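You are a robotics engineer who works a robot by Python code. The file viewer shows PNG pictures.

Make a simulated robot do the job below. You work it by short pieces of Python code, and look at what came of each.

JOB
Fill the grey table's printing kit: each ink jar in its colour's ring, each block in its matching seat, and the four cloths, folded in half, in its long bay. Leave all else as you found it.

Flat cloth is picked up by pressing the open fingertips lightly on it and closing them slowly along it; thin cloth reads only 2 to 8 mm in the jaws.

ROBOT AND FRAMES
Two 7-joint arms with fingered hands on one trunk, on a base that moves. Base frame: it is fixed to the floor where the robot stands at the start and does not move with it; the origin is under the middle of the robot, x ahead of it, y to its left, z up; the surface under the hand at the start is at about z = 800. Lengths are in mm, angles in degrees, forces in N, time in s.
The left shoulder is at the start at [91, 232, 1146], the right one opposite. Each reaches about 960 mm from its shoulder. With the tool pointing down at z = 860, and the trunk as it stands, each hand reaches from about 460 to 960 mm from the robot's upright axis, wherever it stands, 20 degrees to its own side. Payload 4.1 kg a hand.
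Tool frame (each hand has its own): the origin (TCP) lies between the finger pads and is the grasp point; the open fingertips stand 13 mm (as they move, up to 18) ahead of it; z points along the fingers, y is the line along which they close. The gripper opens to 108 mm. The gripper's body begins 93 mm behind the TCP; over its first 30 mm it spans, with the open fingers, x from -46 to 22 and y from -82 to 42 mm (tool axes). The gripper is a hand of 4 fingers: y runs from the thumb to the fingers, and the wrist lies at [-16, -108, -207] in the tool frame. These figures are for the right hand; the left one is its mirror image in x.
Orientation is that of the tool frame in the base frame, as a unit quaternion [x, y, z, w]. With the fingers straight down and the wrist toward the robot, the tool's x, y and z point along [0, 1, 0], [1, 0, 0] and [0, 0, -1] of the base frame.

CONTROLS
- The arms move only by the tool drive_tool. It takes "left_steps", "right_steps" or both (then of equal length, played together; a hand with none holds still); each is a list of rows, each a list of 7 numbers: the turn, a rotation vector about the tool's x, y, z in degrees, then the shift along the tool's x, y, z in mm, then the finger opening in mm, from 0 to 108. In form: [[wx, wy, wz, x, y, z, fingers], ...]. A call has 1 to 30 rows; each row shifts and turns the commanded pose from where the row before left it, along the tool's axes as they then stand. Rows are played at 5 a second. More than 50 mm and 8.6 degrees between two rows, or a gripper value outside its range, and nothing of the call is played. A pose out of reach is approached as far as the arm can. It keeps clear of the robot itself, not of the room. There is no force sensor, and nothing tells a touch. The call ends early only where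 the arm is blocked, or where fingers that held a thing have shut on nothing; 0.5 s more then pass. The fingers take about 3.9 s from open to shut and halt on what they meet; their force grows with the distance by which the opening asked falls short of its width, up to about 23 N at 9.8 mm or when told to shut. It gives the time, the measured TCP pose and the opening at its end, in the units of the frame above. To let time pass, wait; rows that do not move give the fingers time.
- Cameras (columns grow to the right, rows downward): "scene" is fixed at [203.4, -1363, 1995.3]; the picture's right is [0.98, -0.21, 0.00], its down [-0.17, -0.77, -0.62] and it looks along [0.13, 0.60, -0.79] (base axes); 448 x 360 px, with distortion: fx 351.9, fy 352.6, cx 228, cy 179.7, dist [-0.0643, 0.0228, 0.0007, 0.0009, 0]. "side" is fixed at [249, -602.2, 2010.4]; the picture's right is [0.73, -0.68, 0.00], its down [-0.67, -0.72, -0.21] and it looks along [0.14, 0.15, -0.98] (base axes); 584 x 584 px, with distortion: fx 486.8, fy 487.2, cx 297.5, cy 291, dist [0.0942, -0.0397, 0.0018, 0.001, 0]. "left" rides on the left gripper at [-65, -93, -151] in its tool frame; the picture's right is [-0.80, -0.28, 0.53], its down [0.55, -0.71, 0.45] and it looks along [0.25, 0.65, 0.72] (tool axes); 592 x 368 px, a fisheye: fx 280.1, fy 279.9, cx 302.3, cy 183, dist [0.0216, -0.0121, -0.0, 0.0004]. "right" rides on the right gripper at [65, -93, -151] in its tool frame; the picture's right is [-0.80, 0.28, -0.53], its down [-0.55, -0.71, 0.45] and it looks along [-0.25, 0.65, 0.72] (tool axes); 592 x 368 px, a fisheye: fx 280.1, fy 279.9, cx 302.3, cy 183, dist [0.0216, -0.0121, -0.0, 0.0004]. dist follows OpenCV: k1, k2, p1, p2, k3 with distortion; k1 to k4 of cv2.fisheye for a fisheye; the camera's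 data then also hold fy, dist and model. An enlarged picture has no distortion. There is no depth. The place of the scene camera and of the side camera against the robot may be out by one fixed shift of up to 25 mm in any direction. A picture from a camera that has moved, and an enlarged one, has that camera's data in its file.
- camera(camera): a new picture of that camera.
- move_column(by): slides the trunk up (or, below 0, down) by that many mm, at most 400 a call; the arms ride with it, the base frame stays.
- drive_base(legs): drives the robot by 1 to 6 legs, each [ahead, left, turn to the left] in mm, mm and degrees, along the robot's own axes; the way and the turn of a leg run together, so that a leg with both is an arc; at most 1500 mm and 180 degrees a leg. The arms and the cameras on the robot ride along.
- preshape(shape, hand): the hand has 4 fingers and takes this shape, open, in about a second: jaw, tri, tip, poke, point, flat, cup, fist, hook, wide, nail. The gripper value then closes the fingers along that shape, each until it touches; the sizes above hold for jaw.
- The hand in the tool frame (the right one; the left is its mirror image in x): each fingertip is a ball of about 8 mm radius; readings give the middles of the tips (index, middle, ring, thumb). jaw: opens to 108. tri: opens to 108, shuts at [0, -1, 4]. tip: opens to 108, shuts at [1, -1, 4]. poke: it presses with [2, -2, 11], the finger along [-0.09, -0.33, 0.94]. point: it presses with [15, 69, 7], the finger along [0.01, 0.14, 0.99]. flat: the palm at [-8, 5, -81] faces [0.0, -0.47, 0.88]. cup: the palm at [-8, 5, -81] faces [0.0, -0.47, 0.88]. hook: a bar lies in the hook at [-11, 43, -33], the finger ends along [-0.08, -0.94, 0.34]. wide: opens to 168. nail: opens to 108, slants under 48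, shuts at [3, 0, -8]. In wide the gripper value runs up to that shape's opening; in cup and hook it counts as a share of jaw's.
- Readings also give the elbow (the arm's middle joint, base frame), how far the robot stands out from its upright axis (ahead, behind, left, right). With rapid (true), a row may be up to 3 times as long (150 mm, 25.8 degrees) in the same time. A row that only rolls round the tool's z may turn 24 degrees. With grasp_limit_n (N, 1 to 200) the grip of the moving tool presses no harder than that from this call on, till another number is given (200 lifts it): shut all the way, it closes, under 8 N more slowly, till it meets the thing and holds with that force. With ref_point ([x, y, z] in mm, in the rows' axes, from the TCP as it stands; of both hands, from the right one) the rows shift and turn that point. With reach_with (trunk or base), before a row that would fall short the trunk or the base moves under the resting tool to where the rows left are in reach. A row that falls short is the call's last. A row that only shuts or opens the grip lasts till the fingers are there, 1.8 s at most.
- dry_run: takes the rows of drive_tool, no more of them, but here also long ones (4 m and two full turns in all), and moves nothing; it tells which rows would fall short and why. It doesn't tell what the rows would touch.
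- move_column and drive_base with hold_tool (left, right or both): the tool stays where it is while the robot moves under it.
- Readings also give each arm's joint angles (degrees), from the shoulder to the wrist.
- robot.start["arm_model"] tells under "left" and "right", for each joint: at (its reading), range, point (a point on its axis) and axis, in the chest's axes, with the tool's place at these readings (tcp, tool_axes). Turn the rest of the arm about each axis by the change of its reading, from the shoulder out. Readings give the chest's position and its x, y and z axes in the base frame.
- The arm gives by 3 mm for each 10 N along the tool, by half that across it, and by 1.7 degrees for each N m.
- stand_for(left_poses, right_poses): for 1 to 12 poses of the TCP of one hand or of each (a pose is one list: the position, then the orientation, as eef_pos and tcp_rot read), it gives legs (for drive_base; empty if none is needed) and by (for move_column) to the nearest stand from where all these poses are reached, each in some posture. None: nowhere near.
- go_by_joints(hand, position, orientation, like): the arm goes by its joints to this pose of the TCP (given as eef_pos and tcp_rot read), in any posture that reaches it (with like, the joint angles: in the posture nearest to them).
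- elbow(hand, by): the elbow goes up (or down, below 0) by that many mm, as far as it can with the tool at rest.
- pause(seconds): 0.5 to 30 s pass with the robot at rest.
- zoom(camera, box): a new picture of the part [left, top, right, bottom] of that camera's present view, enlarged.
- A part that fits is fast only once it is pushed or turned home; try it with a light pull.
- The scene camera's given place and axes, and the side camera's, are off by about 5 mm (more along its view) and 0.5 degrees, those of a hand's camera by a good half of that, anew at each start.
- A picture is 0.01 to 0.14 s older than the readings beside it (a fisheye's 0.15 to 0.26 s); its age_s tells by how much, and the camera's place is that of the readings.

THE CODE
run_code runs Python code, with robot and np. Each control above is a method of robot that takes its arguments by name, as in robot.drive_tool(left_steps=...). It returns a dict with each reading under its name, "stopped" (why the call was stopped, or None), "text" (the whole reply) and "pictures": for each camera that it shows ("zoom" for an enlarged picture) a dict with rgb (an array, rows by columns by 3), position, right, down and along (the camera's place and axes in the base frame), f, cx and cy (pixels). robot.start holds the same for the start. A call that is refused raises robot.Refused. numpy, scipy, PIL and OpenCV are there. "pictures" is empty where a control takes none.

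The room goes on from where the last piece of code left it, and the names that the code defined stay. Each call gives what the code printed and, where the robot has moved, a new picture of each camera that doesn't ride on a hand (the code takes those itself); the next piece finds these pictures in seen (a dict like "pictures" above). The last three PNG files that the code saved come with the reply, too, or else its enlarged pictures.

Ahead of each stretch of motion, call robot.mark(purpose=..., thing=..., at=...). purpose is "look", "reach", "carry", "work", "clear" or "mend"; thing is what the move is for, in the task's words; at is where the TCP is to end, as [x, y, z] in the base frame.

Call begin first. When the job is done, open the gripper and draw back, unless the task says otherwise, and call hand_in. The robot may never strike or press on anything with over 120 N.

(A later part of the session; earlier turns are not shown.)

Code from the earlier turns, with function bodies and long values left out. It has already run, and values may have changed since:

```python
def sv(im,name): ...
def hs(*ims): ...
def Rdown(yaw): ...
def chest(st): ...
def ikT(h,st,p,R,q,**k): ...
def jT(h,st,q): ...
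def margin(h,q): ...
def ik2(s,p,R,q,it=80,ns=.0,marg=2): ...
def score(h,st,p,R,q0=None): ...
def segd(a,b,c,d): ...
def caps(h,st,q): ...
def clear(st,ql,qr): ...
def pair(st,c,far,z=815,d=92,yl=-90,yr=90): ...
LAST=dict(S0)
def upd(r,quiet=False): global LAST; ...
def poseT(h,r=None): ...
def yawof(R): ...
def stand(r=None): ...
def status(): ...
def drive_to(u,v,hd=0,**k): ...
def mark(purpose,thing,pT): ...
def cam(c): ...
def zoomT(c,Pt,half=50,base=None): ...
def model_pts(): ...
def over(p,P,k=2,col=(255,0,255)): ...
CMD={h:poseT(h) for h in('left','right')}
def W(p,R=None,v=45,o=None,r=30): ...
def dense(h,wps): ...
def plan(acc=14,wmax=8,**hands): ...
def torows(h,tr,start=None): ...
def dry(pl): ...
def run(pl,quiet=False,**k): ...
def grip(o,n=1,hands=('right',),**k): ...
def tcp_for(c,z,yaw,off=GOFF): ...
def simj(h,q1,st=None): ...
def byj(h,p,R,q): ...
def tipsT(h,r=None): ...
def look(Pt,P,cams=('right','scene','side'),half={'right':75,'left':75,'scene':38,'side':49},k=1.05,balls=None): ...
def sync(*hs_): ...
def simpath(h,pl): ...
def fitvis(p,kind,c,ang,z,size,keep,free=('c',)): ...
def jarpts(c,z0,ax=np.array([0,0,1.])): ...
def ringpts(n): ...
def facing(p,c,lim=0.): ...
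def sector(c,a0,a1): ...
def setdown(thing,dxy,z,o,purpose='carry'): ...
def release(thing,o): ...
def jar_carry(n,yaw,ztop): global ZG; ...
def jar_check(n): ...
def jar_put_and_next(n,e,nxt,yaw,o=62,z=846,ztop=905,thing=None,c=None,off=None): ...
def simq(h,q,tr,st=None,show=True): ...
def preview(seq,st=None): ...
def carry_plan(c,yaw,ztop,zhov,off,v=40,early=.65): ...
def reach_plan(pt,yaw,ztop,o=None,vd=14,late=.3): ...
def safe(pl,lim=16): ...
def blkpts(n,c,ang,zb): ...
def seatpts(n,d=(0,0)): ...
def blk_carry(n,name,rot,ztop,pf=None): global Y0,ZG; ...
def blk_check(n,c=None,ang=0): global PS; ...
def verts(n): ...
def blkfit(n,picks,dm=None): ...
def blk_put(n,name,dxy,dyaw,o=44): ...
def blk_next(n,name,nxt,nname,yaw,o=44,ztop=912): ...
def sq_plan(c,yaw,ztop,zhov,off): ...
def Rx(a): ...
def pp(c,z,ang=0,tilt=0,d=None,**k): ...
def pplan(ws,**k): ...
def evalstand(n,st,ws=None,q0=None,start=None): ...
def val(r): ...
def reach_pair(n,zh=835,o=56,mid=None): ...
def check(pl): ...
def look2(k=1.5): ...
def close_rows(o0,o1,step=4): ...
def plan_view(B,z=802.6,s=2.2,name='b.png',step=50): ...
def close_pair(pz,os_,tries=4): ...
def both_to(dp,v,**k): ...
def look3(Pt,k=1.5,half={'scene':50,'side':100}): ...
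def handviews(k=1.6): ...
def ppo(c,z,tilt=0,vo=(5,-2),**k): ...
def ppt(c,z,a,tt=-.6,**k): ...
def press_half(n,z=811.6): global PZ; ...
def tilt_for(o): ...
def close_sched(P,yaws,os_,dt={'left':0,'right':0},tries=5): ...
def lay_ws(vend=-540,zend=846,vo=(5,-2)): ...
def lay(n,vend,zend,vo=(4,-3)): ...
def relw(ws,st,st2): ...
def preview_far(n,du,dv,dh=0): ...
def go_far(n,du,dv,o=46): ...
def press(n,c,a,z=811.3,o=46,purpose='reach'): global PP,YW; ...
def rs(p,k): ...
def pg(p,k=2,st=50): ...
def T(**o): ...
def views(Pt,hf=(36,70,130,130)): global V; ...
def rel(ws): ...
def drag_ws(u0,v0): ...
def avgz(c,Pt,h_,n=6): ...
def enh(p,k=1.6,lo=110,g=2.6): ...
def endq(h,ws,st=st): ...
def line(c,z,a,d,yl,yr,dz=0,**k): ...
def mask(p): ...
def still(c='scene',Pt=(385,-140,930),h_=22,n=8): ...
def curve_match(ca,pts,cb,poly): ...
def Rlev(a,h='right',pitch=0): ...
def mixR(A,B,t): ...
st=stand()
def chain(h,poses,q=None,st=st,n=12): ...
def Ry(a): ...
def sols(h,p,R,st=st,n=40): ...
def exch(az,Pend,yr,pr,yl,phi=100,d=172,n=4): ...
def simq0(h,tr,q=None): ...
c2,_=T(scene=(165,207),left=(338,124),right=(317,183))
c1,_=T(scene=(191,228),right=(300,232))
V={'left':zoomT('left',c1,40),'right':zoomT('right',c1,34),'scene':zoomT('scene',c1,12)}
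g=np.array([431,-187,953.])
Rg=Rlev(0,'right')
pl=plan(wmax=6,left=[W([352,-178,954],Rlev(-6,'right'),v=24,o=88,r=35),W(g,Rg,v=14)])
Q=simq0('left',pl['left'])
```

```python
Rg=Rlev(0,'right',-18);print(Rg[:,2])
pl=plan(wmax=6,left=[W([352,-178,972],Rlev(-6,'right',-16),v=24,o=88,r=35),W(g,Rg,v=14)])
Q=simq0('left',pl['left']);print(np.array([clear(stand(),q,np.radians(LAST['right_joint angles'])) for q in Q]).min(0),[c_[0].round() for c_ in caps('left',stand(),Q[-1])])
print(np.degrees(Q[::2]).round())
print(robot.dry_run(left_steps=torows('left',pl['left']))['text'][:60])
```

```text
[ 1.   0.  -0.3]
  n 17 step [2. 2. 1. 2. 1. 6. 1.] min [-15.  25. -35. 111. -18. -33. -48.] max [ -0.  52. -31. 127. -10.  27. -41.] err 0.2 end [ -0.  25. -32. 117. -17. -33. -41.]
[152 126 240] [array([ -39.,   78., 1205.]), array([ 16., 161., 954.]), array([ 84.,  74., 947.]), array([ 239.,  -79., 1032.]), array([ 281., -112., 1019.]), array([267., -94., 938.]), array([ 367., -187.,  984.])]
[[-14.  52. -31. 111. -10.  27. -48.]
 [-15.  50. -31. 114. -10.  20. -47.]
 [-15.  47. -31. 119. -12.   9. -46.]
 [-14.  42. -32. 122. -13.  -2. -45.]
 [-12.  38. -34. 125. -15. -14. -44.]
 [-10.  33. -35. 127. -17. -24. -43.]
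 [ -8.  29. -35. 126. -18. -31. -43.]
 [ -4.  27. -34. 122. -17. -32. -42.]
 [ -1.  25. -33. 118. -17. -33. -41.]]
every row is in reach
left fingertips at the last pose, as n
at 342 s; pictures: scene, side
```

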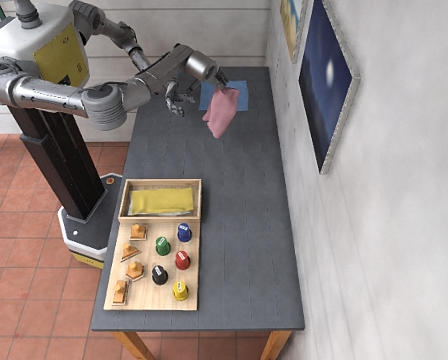

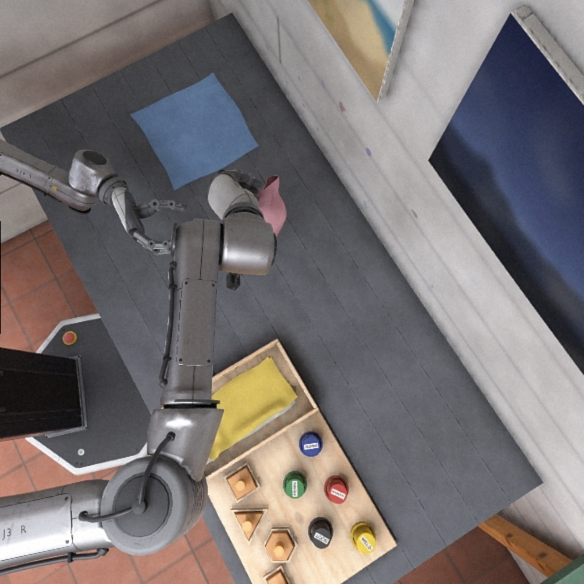

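```python
g=np.array([430,-187,955.])
pl=plan(wmax=6,left=[W([352,-178,972],Rlev(-6,'right',-16),v=24,o=88,r=35),W(g,Rg,v=14)])
mark('mend','pink cloth',g)
r=run(pl)
def v3(Pt,h=(16,55,45)):
    global V
    V={c:zoomT(c,Pt,h_) for c,h_ in zip(('scene','left','right'),h)}
    return hs(pg(V['scene'],1.35),pg(V['left'],1.1),pg(V['right'],1.1))
sv(v3(g+[0,0,-5],(18,65,55)),'a.png');print(tipsT('left'))
```

```text
left err [-0.   0.2  0. ] [-0.2  0.1 -0.3]
t 346.2 stand [-199.2 -171.9  -18.9 1310. ]
  left [ 430.  -186.8  955. ] yaw -90.3 z [54.5 -0.3] open 88.3 q [ -0.  26. -33. 117. -17. -33. -40.] elb [ 16. 166. 957.]
  right [ 488.1 -191.6 1149.8] yaw 110.0 z [31.8 11.5] open 0.0 q [ 92.  26. -77.  86. 110. -38. -71.] elb [ 167. -564. 1363.]
[[ 431.9 -238.1  944.8]
 [ 436.8 -238.3  962.4]
 [ 439.1 -239.1  980.4]
 [ 435.  -135.4  959.4]]
at 346 s; pictures: scene, side, a.png
```

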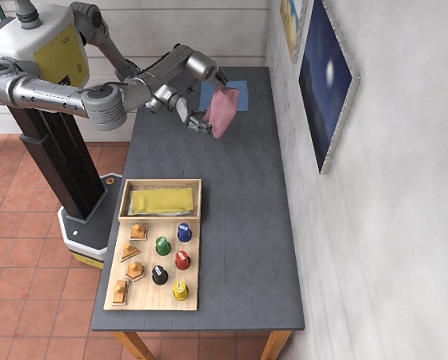

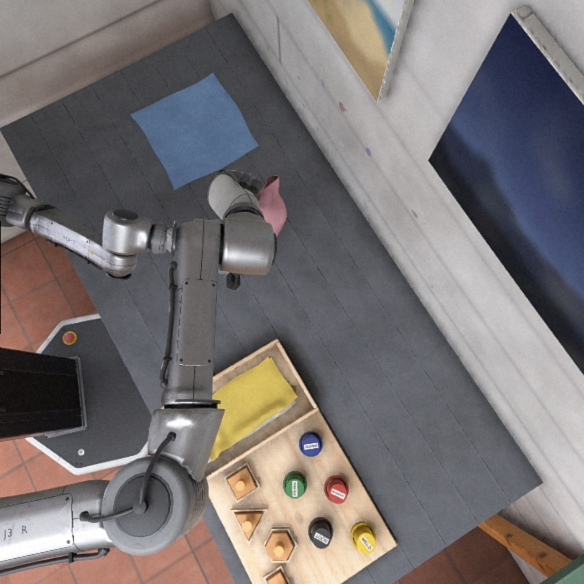

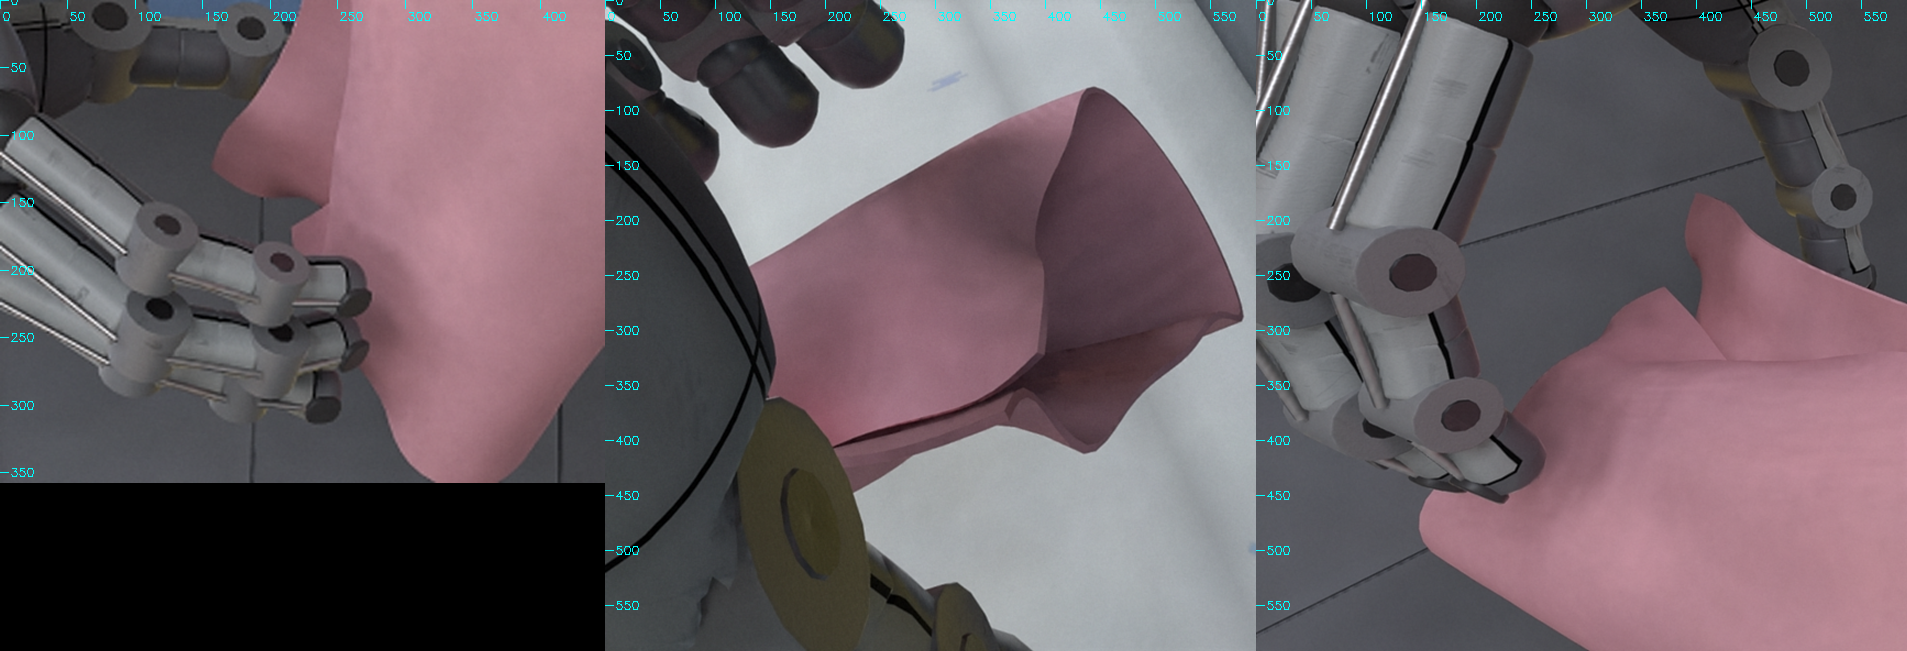

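```python
x,R=CMD['left']
try: r=run({'left':[(x,R,o) for o in(78,70,62,54,46,38,30,22,16)]},quiet=True)
except RuntimeError as e: print(e)
print(LAST['left_opening'],tipsT('left'))
sv(v3(g+[-8,0,-5],(16,55,45)),'a.png')
```

```text
16.2 [[ 430.  -199.9  946.6]
 [ 435.2 -201.4  963.4]
 [ 439.1 -200.4  981. ]
 [ 427.6 -185.1  953.7]]
at 351 s; pictures: scene, side, a.png
```

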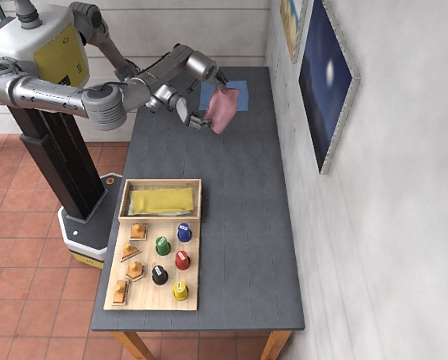

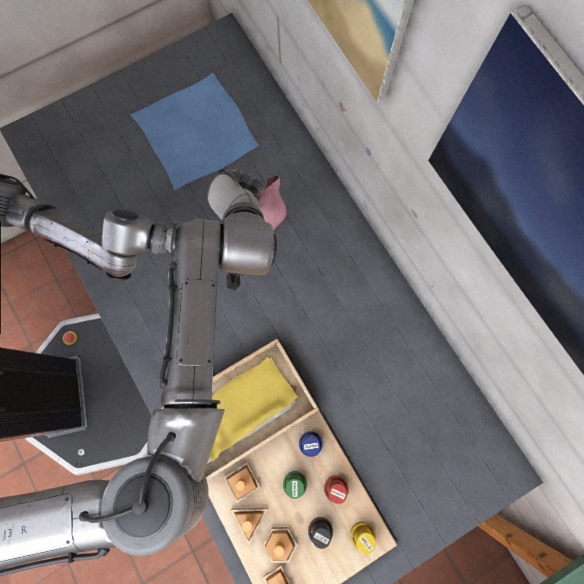

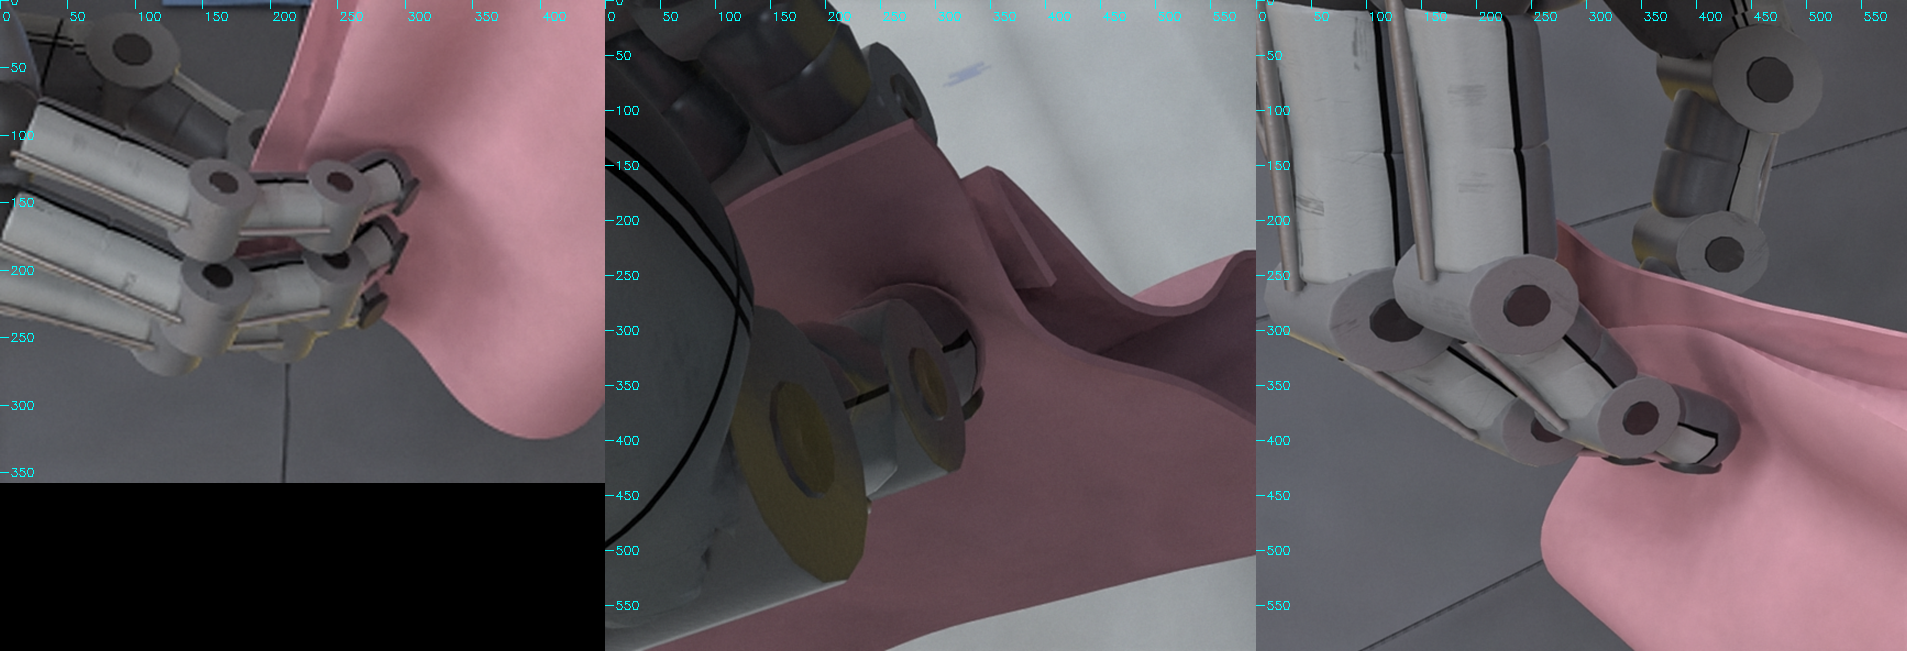

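```python
sync();x,R=CMD['left']
r=run({'left':[(x,R,60)]},quiet=True)
pl=plan(wmax=6,left=[W([406,-162,960],Rlev(-28,'right',-10),v=10,o=60)])
Q=simq0('left',pl['left']);r=run(pl);robot.pause(seconds=2)
sv(v3([415,-165,950],(16,55,45)),'a.png');print(tipsT('left'))
```

```text
n 22 step [0. 1. 0. 0. 1. 2. 0.] min [ -1.  26. -40. 114. -17. -33. -42.] max [  1.  51. -33. 118.  -4.   3. -40.] err 0.1 end [  1.  51. -40. 114.  -4.   3. -42.]
  left err [ 0.4 -0.2 -0.8] [0.4 0.  0.3]
t 358.3 stand [-199.2 -171.9  -18.9 1310. ]
  left [ 406.4 -162.2  959.2] yaw -117.7 z [ 50.  -26.1] open 59.4 q [  1.  51. -40. 114.  -4.   2. -42.] elb [  67.  290. 1053.]
  right [ 488.2 -191.7 1149.9] yaw 110.0 z [31.8 11.5] open 0.0 q [ 92.  26. -77.  86. 111. -38. -71.] elb [ 168. -565. 1363.]
[[ 390.8 -196.9  948.6]
 [ 394.1 -196.9  967.7]
 [ 393.6 -197.7  987.1]
 [ 426.7 -130.2  962.8]]
at 360 s; pictures: scene, side, a.png
```

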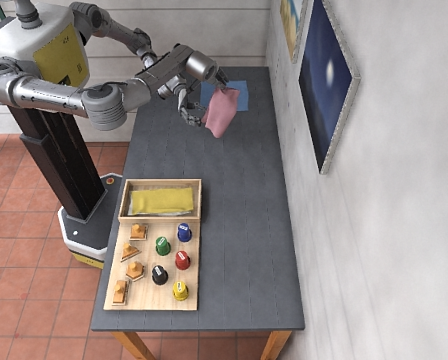

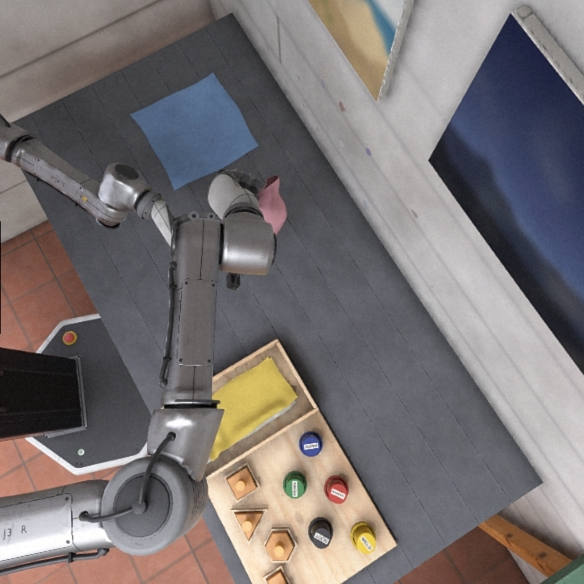

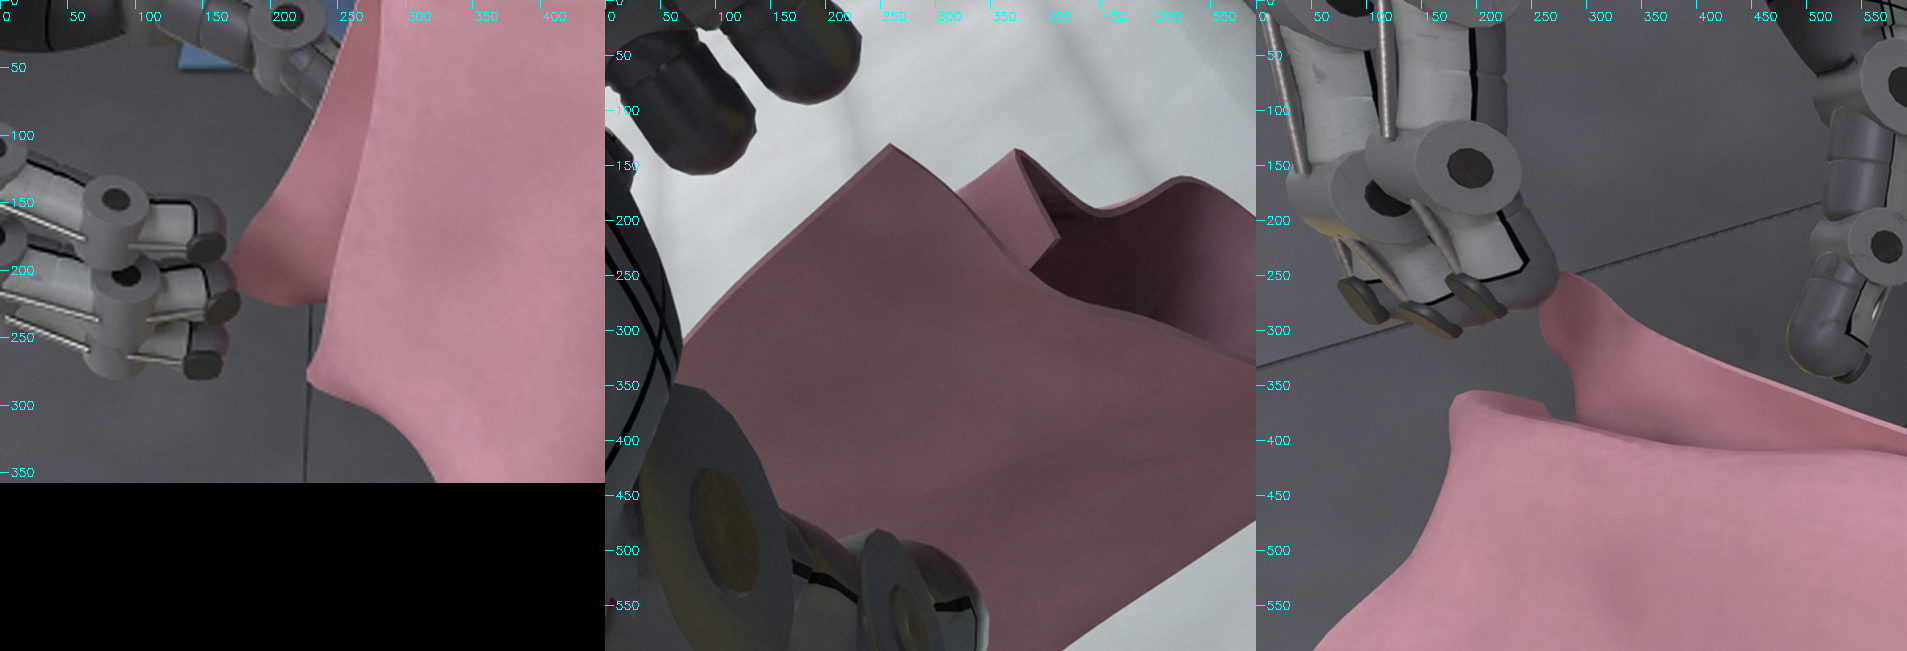

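```python
c2,_=T(left=(259,130),right=(275,246));print('c2',c2,_)
k1,_=T(scene=(228,278),left=(375,135),right=(182,362));print('crease',k1,_)
print('c1',T(left=(413,217),right=(195,355)))
print('c2 far edge');curve_match('scene',[(190,218),(215,226),(240,224)],'left',[(259,130),(315,172),(375,243),(420,272),(490,288),(590,330)])
print('c2 side edge');curve_match('scene',[(178,172),(205,135),(235,75)],'right',[(275,246),(300,253),(345,290),(420,325),(590,390)])
print('front edge');curve_match('scene',[(240,245),(250,190),(265,130)],'right',[(182,362),(215,370),(290,386),(380,405),(520,408),(590,414)])
```

```text
c2 [ 396.  -168.2  943.8] [1.5 1.5]
crease [ 415.8 -189.6  931.6] [1.  0.7 0.3]
c1 (array([ 419.8, -182.2,  929.9]), array([5.5, 5.5]))
c2 far edge
(190, 218) [310. 168.] [ 404.6 -171.1  940.3] [0. 0.]
(215, 226) [338. 199.] [ 412.4 -173.6  939.3] [0. 0.]
(240, 224) [378. 245.] [ 419.9 -170.7  937.4] [0. 0.]
c2 side edge
(178, 172) [311. 262.] [ 401.7 -169.9  958.1] [0. 0.]
(205, 135) [365. 299.] [ 410.9 -173.7  976.4] [0.1 0.1]
(235, 75) [455. 338.] [ 421.1 -175.6 1001.8] [0. 0.]
front edge
(240, 245) [239. 375.] [ 420.6 -186.8  943.7] [0. 0.]
(250, 190) [303. 389.] [ 424.6 -189.   968.2] [0. 0.]
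(265, 130) [387. 405.] [ 430.  -188.2  991.4] [0. 0.]
at 360 s; pictures: none, as the robot has not moved
```

```python
sync();x,R=CMD['left'];g=np.array([412,-172,954.5])
try: r=run({'left':[(x+(g-x)*t,R,o) for t,o in((.35,50),(.7,42),(1,34),(1,26),(1,18),(1,0),(1,0))]},quiet=True)
except RuntimeError as e: print(e)
print(LAST['left_opening'],LAST['left_fingertips'])
sv(v3([415,-172,950],(16,55,45)),'a.png')
```

```text
0.0 [[-9.8, 2.5, 5.5], [8.2, 3.2, 4.7], [27.7, 0.8, 0.4], [-1.1, -7.4, 4.0]]
at 365 s; pictures: scene, side, a.png
```

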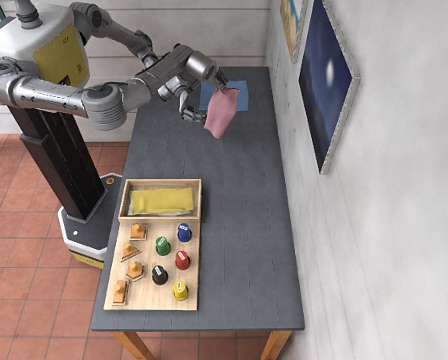

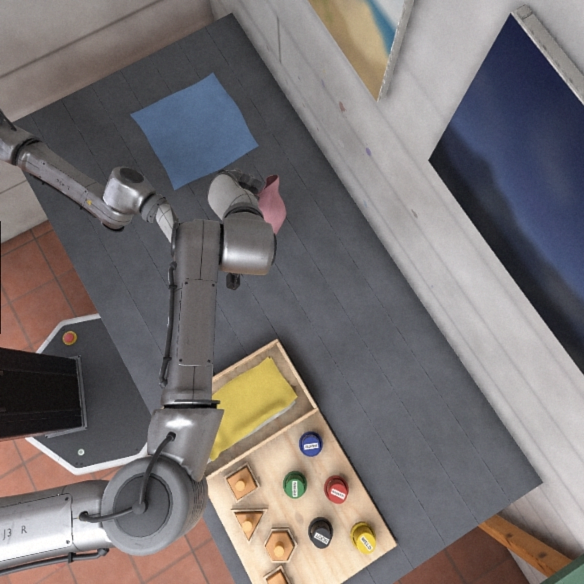

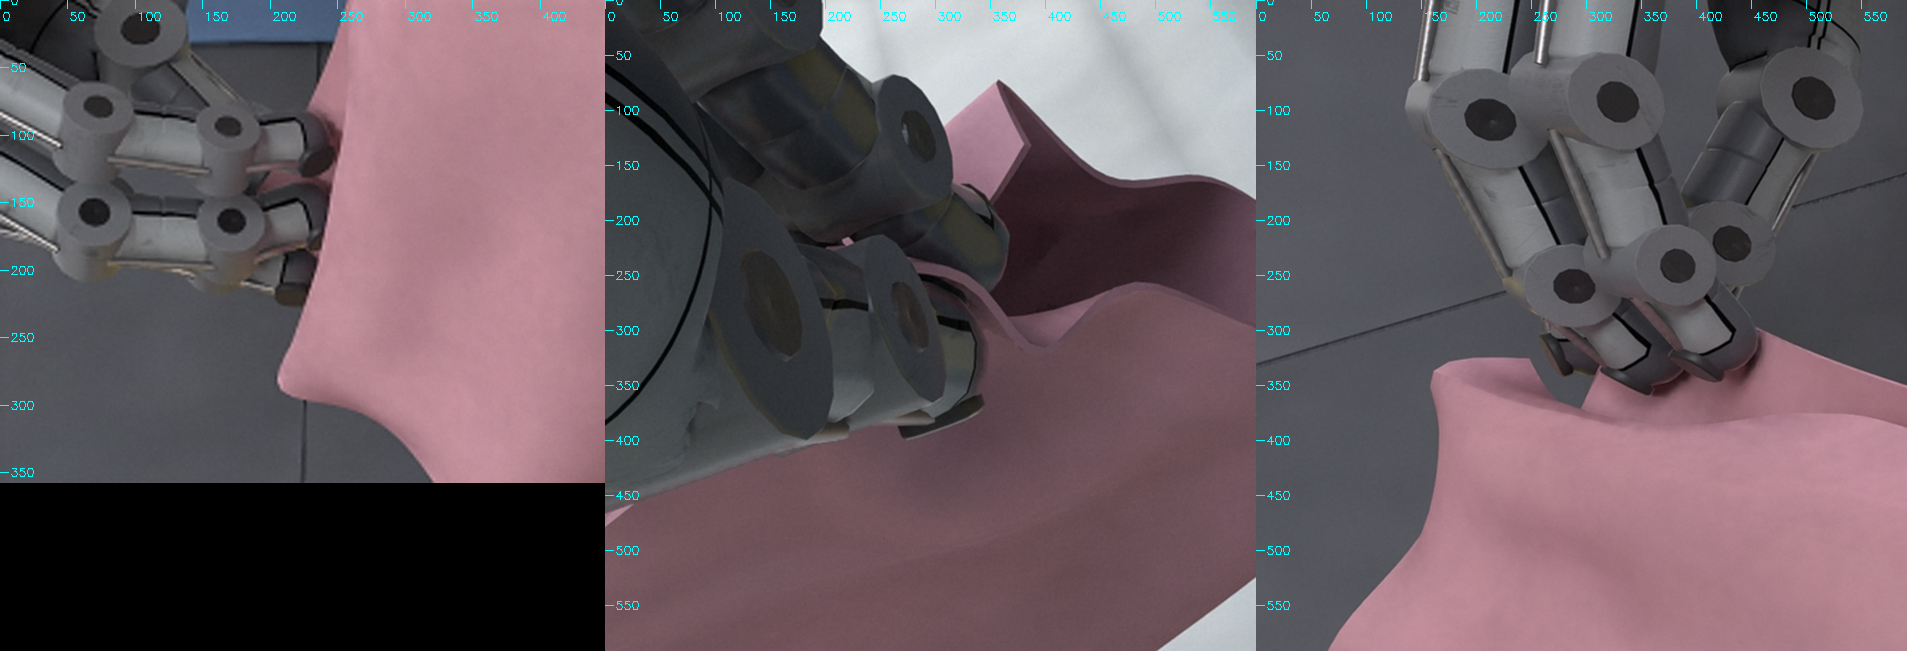

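```python
sync();PR,RR=CMD['right'];PL,RL=CMD['left']
def exch2(az,Lend,Rl,Rr,phi=128,d=198,n=6,bow=(0,0,0)):
    L=[];R=[];e0=PR-PL;f0=np.degrees(np.arccos(e0[2]/np.linalg.norm(e0)));a0=np.degrees(np.arctan2(e0[1],e0[0]))
    for t in np.linspace(0,1,n+1)[1:]:
        f=np.radians(f0+(phi-f0)*t);a=np.radians(a0+(az-a0)*min(1,1.5*t));pl_=PL+(np.array(Lend)-PL)*t+np.array(bow)*np.sin(np.pi*t)
        e=np.array([np.sin(f)*np.cos(a),np.sin(f)*np.sin(a),np.cos(f)])
        L.append(W(pl_,mixR(RL,Rl,t),v=26,r=60));R.append(W(pl_+e*d,mixR(RR,Rr,min(1,1.15*t)),v=26,r=60))
    return plan(wmax=7,left=L,right=R)
def rep(pl):
    Q={h:simq0(h,pl[h]) for h in pl};q={h:Q[h] if h in Q else [np.radians(LAST[h+'_joint angles'])]*len(list(Q.values())[0]) for h in('left','right')}
    cl=np.array([clear(stand(),a_,b_) for a_,b_ in zip(q['left'],q['right'])]).min(0);mg=[round(min(margin(h,q).min() for q in Q[h])) for h in Q];stp=max(np.abs(np.diff(np.degrees(Q[h]),axis=0)).max() for h in Q)
    print('  clear',cl,'margin',mg);return Q,cl,min(mg),stp
for az,Lend,yl,yr,pr in((-50,(390,-130,1165),-135,45,35),(-60,(400,-120,1165),-145,35,35),(-45,(380,-170,1165),-130,50,35)):
    pl=exch2(az,Lend,Rdown(yl),Rdown(yr)@Ry(pr),bow=(-30,20,0));Q,cl,mg,stp=rep(pl);print(pl['right'][-1][0])
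    for a in(yl+270,yl+240):
        Rg=Rlev(a,'right',-10);g2=np.array(Lend)+[0,0,-215]-Rlev(a)[:,2]*45
        qr,E,M=chain('right',[(g2-Rg[:,2]*70,Rg),(g2,Rg)],q=Q['right'][-1]);print('   grasp',a,E,M,[np.degrees(q).round() for q in qr],[clear(st,Q['left'][-1],q) for q in qr])
```

```text
n 27 step [15.  4. 12.  4. 25.  7. 18.] min [   3.   49. -123.  104.   -5.  -66.  -82.] max [105.  88. -40. 137. 148.   2. -25.] err 0.2 end [ 105.   72. -101.  104.  148.  -66.  -81.]
  n 27 step [1. 1. 0. 3. 2. 2. 3.] min [ 85.  14. -79.  44. 110. -61. -71.] max [ 92.  26. -74.  86. 136. -38. -21.] err 0.3 end [ 85.  14. -79.  45. 136. -58. -21.]
  clear [142 246 178] margin [7, 28]
[ 490.3 -249.5 1043.1]
   grasp 135 [np.float64(64.8), np.float64(62.2)] [18, 13] [array([ 64.,  -5.,  -4.,  21.,  90., -89., -16.]), array([ 62., -10.,  -6.,  21.,  90., -88., -17.])] [(156, 195, 226), (161, 179, 226)]
   grasp 105 [np.float64(0.0), np.float64(0.0)] [6, 6] [array([ 56.,  24., -67.,  65., 158., -37., -17.]), array([ 56.,  20., -70.,  68., 157., -29., -18.])] [(189, 242, 226), (177, 225, 226)]
  n 29 step [15.  4. 15.  6. 26.  6. 27.] min [   3.   49. -147.   91.   -9.   -8.  -42.] max [121.  87. -40. 134.  48.  69.  51.] err 0.2 end [ 120.   60. -147.   91.   -7.   69.   51.]
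  n 29 step [1. 1. 1. 2. 1. 1. 3.] min [ 87.  23. -88.  66. 110. -46. -71.] max [ 92.  29. -76.  86. 137. -38.  -7.] err 0.3 end [ 87.  24. -88.  66. 137. -39.  -7.]
  clear [142 246 205] margin [0, 27]
[ 478.  -255.1 1043.1]
   grasp 125 [np.float64(34.5), np.float64(32.3)] [17, 13] [array([ 64.,  -5.,  -1.,  19.,  90., -84., -17.]), array([ 62., -10.,  -3.,  19.,  91., -81., -19.])] [(168, 195, 206), (173, 179, 206)]
   grasp 95 [np.float64(0.0), np.float64(0.0)] [11, 11] [array([ 52.,  28., -66.,  80., 153., -18., -12.]), array([ 52.,  22., -69.,  79., 152., -12., -13.])] [(189, 247, 206), (177, 223, 206)]
  n 27 step [ 8.  4.  6.  4. 12.  5.  6.] min [  3.  49. -97. 108.  -5. -64. -66.] max [ 95.  86. -40. 139. 139.   2. -25.] err 0.2 end [ 95.  70. -86. 108. 139. -64. -66.]
  n 27 step [1. 2. 1. 4. 2. 2. 2.] min [ 85.   8. -77.  26. 110. -74. -71.] max [ 92.  26. -71.  86. 136. -38. -31.] err 0.3 end [ 85.  10. -74.  32. 136. -70. -31.]
  clear [142 240 170] margin [5, 24]
[ 490.3 -280.3 1043.1]
   grasp 140 [np.float64(73.3), np.float64(70.3)] [19, 16] [array([ 58.,  -3.,  -5.,  34.,  89., -94.,  -9.]), array([ 56.,  -7.,  -7.,  34.,  89., -94., -11.])] [(146, 184, 234), (154, 168, 242)]
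   grasp 110 [np.float64(0.0), np.float64(0.0)] [5, 4] [array([ 58.,  24., -67.,  56., 159., -49., -19.]), array([ 57.,  22., -70.,  64., 160., -39., -20.])] [(189, 244, 242), (177, 234, 242)]
at 365 s; pictures: none, as the robot has not moved
```

```python
def exch3(Ls,Rs,d=198):
    L=[];R=[]
    for (p,Rl),(phi,az,Rr) in zip(Ls,Rs):
        f,a=np.radians([phi,az]);e=np.array([np.sin(f)*np.cos(a),np.sin(f)*np.sin(a),np.cos(f)])
        L.append(W(p,Rl,v=28,r=60));R.append(W(np.array(p)+e*d,Rr,v=28,r=60))
    return plan(wmax=7.5,left=L,right=R)
Ls=[((392,-170,985),Rlev(-18,'right',-38)),((380,-170,1040),Rlev(-14,'right',-70)),((385,-165,1090),Rdown(-120)),((392,-155,1140),Rdown(-148))]
Rs=[(45,-28,Rdown(92)@Ry(-15)),(75,-42,Rdown(70)@Ry(10)),(102,-58,Rdown(48)@Ry(28)),(126,-72,Rdown(25)@Ry(45))]
pl=exch3(Ls,Rs);Q,cl,mg,stp=rep(pl);print(np.c_[np.degrees(Q['left'][::3]).round(),np.degrees(Q['right'][::3]).round()].astype(int));print(pl['right'][-1][0],[round(np.linalg.norm(a[0]-b[0])) for a,b in zip(pl['left'],pl['right'])])
for a in(90,105):
    Rg=Rlev(a,'right',-10);g2=np.array(Ls[-1][0])+[0,0,-215]-Rlev(a)[:,2]*45
    qr,E,M=chain('right',[(g2-Rg[:,2]*70,Rg),(g2,Rg)],q=Q['right'][-1]);print('   grasp',a,E,M,[np.degrees(q).round() for q in qr],[clear(st,Q['left'][-1],q) for q in qr])
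```

```text
n 28 step [ 4.  2.  2.  4. 10.  6.  6.] min [  3.  49. -59. 102.  -5. -90. -72.] max [ 70.  73. -40. 135. 127.   2. -17.] err 0.2 end [ 70.  62. -54. 102. 127. -90. -72.]
  n 28 step [1. 2. 1. 4. 1. 5. 4.] min [ 82.  12. -89.  39. 110. -69. -71.] max [ 95.  35. -76.  86. 142. -30.  -4.] err 0.2 end [ 82.  35. -89.  78. 142. -30.  -4.]
  clear [134 231 171] margin [9, 22]
[[  3  49 -40 113  -5   2 -42  92  26 -77  86 110 -38 -71]
 [  6  54 -44 120   0 -11 -34  93  24 -78  80 114 -43 -67]
 [ 14  60 -49 128   9 -26 -26  94  21 -79  71 117 -49 -61]
 [ 26  66 -54 133  25 -36 -20  94  18 -78  60 121 -56 -57]
 [ 38  70 -57 135  47 -41 -17  93  15 -77  49 125 -63 -52]
 [ 50  72 -59 132  72 -45 -21  92  12 -76  39 128 -69 -47]
 [ 59  71 -58 124  99 -54 -37  89  17 -78  44 131 -65 -37]
 [ 64  68 -57 113 116 -67 -48  86  23 -81  53 135 -58 -25]
 [ 67  65 -55 107 122 -78 -61  83  29 -84  66 138 -45 -15]
 [ 70  62 -54 103 126 -88 -70  82  34 -88  77 142 -32  -5]]
[ 441.5 -307.3 1023.6] [209, 205, 202, 200, 198, 196, 194, 192, 191, 190, 190, 190, 190, 191, 191, 191, 191, 191, 191, 191, 192, 192, 192, 192, 193, 195, 197, 198]
   grasp 90 [np.float64(0.0), np.float64(0.0)] [12, 12] [array([ 45.,  32., -64.,  84., 152., -15., -15.]), array([ 46.,  25., -67.,  82., 151.,  -9., -16.])] [(189, 249, 211), (177, 223, 211)]
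   grasp 105 [np.float64(0.0), np.float64(0.0)] [10, 10] [array([ 54.,  23., -63.,  59., 154., -43., -18.]), array([ 53.,  19., -66.,  64., 154., -34., -19.])] [(189, 231, 211), (177, 216, 211)]
at 365 s; pictures: none, as the robot has not moved
```

```python
assert cl.min()>60 and mg>3 and stp<14
print(robot.dry_run(**{h+'_steps':torows(h,t) for h,t in pl.items()})['text'][:40])
mark('mend','pink cloth',pl['left'][-1][0])
r=run(pl);print(r['left_fingertips'])
views([415,-215,1030],hf=(46,90,130,130))
```

```text
every row is in reach
left fingertips at
  left err [ 0.5  0.6 -0.1] [-0.1  0.2 -0.3]
  right err [ 0.2 -1.   1. ] [-0.5 -0.1  0. ]
t 372.1 stand [-199.2 -171.9  -18.9 1309.7]
  left [ 392.5 -154.4 1139.9] yaw -148.3 z [-0.2 -0.1] open 0.0 q [ 70.  62. -52. 103. 126. -90. -71.] elb [ 311.  182. 1320.]
  right [ 441.7 -308.3 1024.6] yaw 25.0 z [-17.1  36.4] open 0.0 q [ 81.  36. -87.  81. 137. -30.  -0.] elb [ 126. -641. 1302.]
[[-9.7, 2.2, 2.9], [6.7, 3.0, 5.4], [27.7, 0.8, 0.4], [-1.1, -6.1, 4.0]]
at 372 s; pictures: scene, side, a.png, b.png
```

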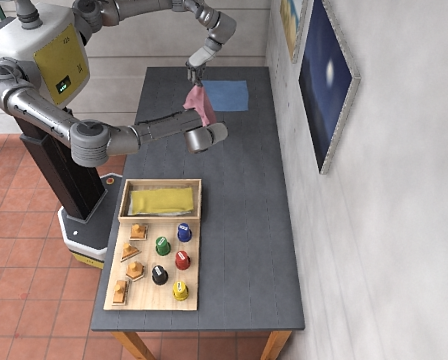

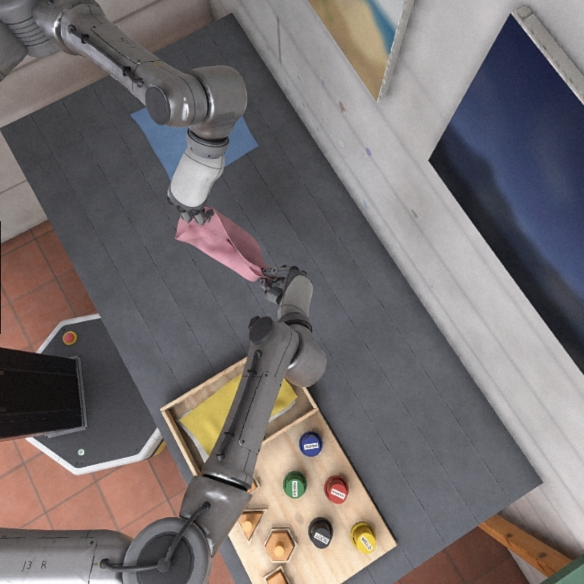

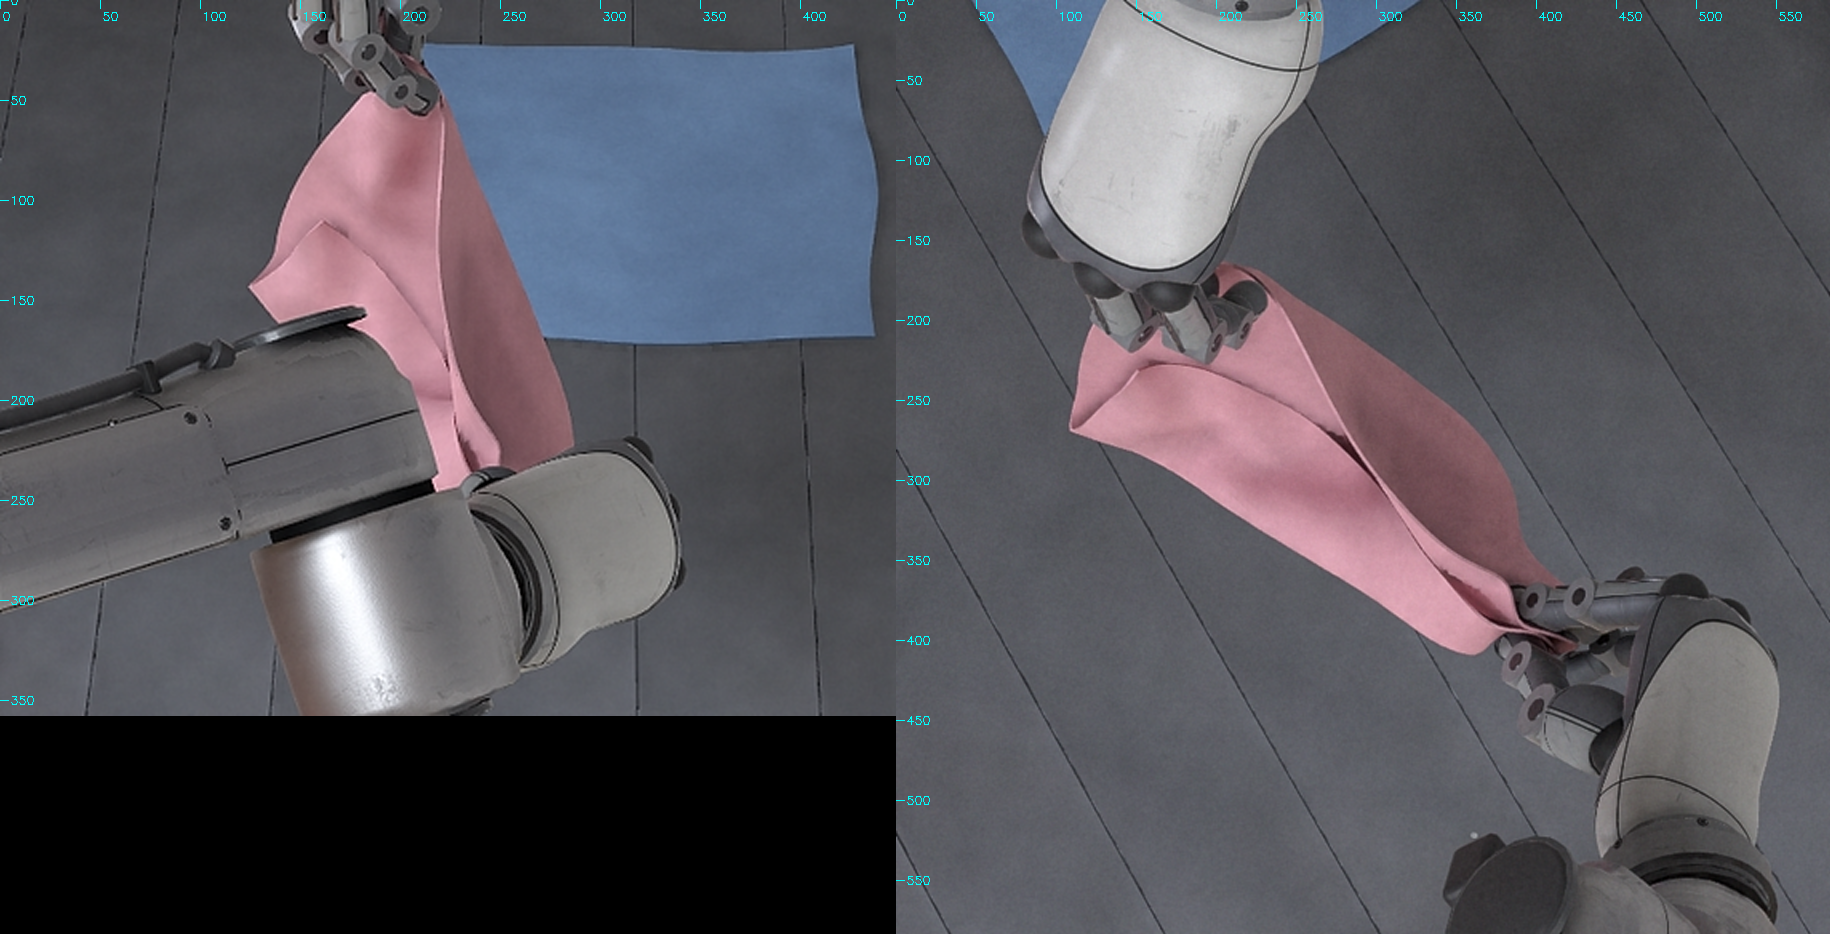

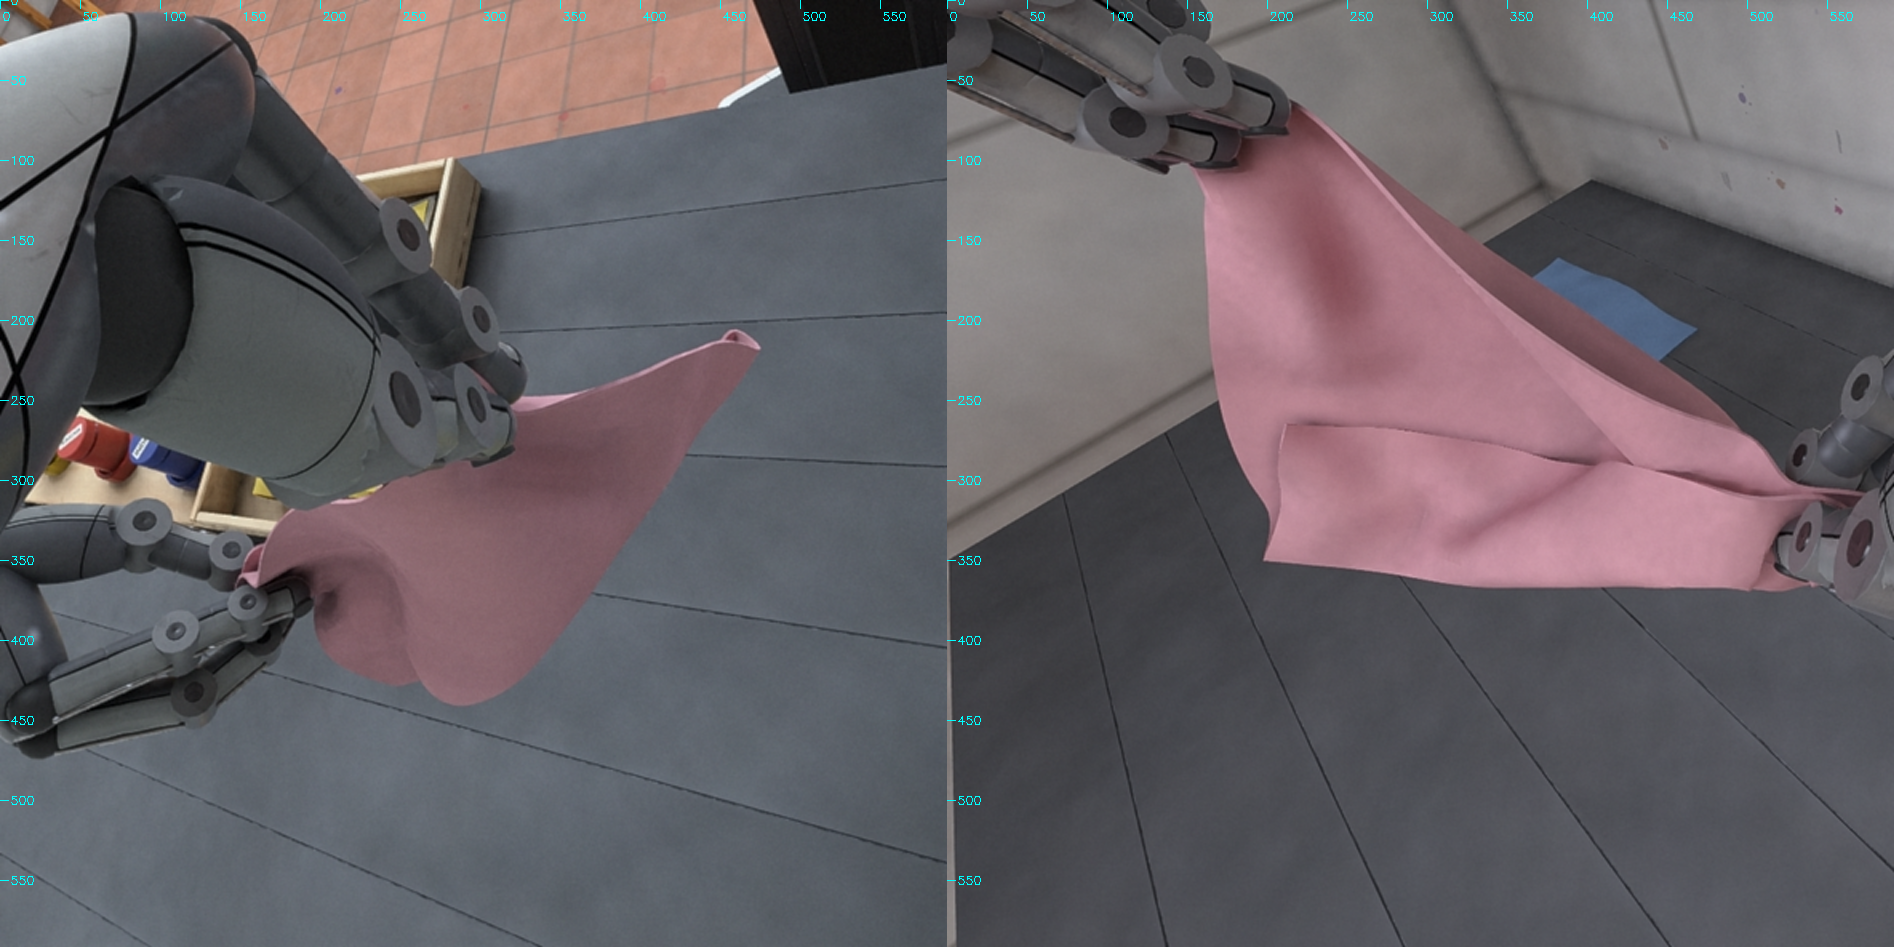

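```python
sync();x,R=CMD['right']
r=run({'right':[(x,R,46)]},quiet=True)
pl=plan(wmax=6,right=[W([420,-310,965],Rlev(100,'right',-15),v=20,o=50)]);Q,cl,mg,stp=rep(pl)
assert cl.min()>60 and mg>3 and stp<14
r=run(pl);robot.pause(seconds=3)
views([395,-170,980],hf=(50,90,130,130))
```

```text
n 14 step [2. 1. 2. 1. 1. 1. 1.] min [ 54.  33. -87.  73. 137. -32. -11.] max [ 81.  36. -65.  80. 150. -30.  -0.] err 0.2 end [ 54.  33. -65.  73. 150. -32. -11.]
  clear [147 267 214] margin [14]
  right err [-0.4 -0.5 -0.3] [ 0.1  0.2 -0.2]
t 377.7 stand [-199.2 -171.9  -18.9 1309.7]
  left [ 392.6 -154.9 1139.8] yaw -148.1 z [-0.1  0.2] open 0.0 q [ 70.  62. -52. 103. 126. -90. -71.] elb [ 311.  182. 1320.]
  right [ 419.6 -310.5  964.7] yaw 9.8 z [-9.5 54.6] open 49.7 q [ 50.  32. -59.  77. 138. -32.  -3.] elb [  46. -652. 1123.]
at 381 s; pictures: scene, side, a.png, b.png
```

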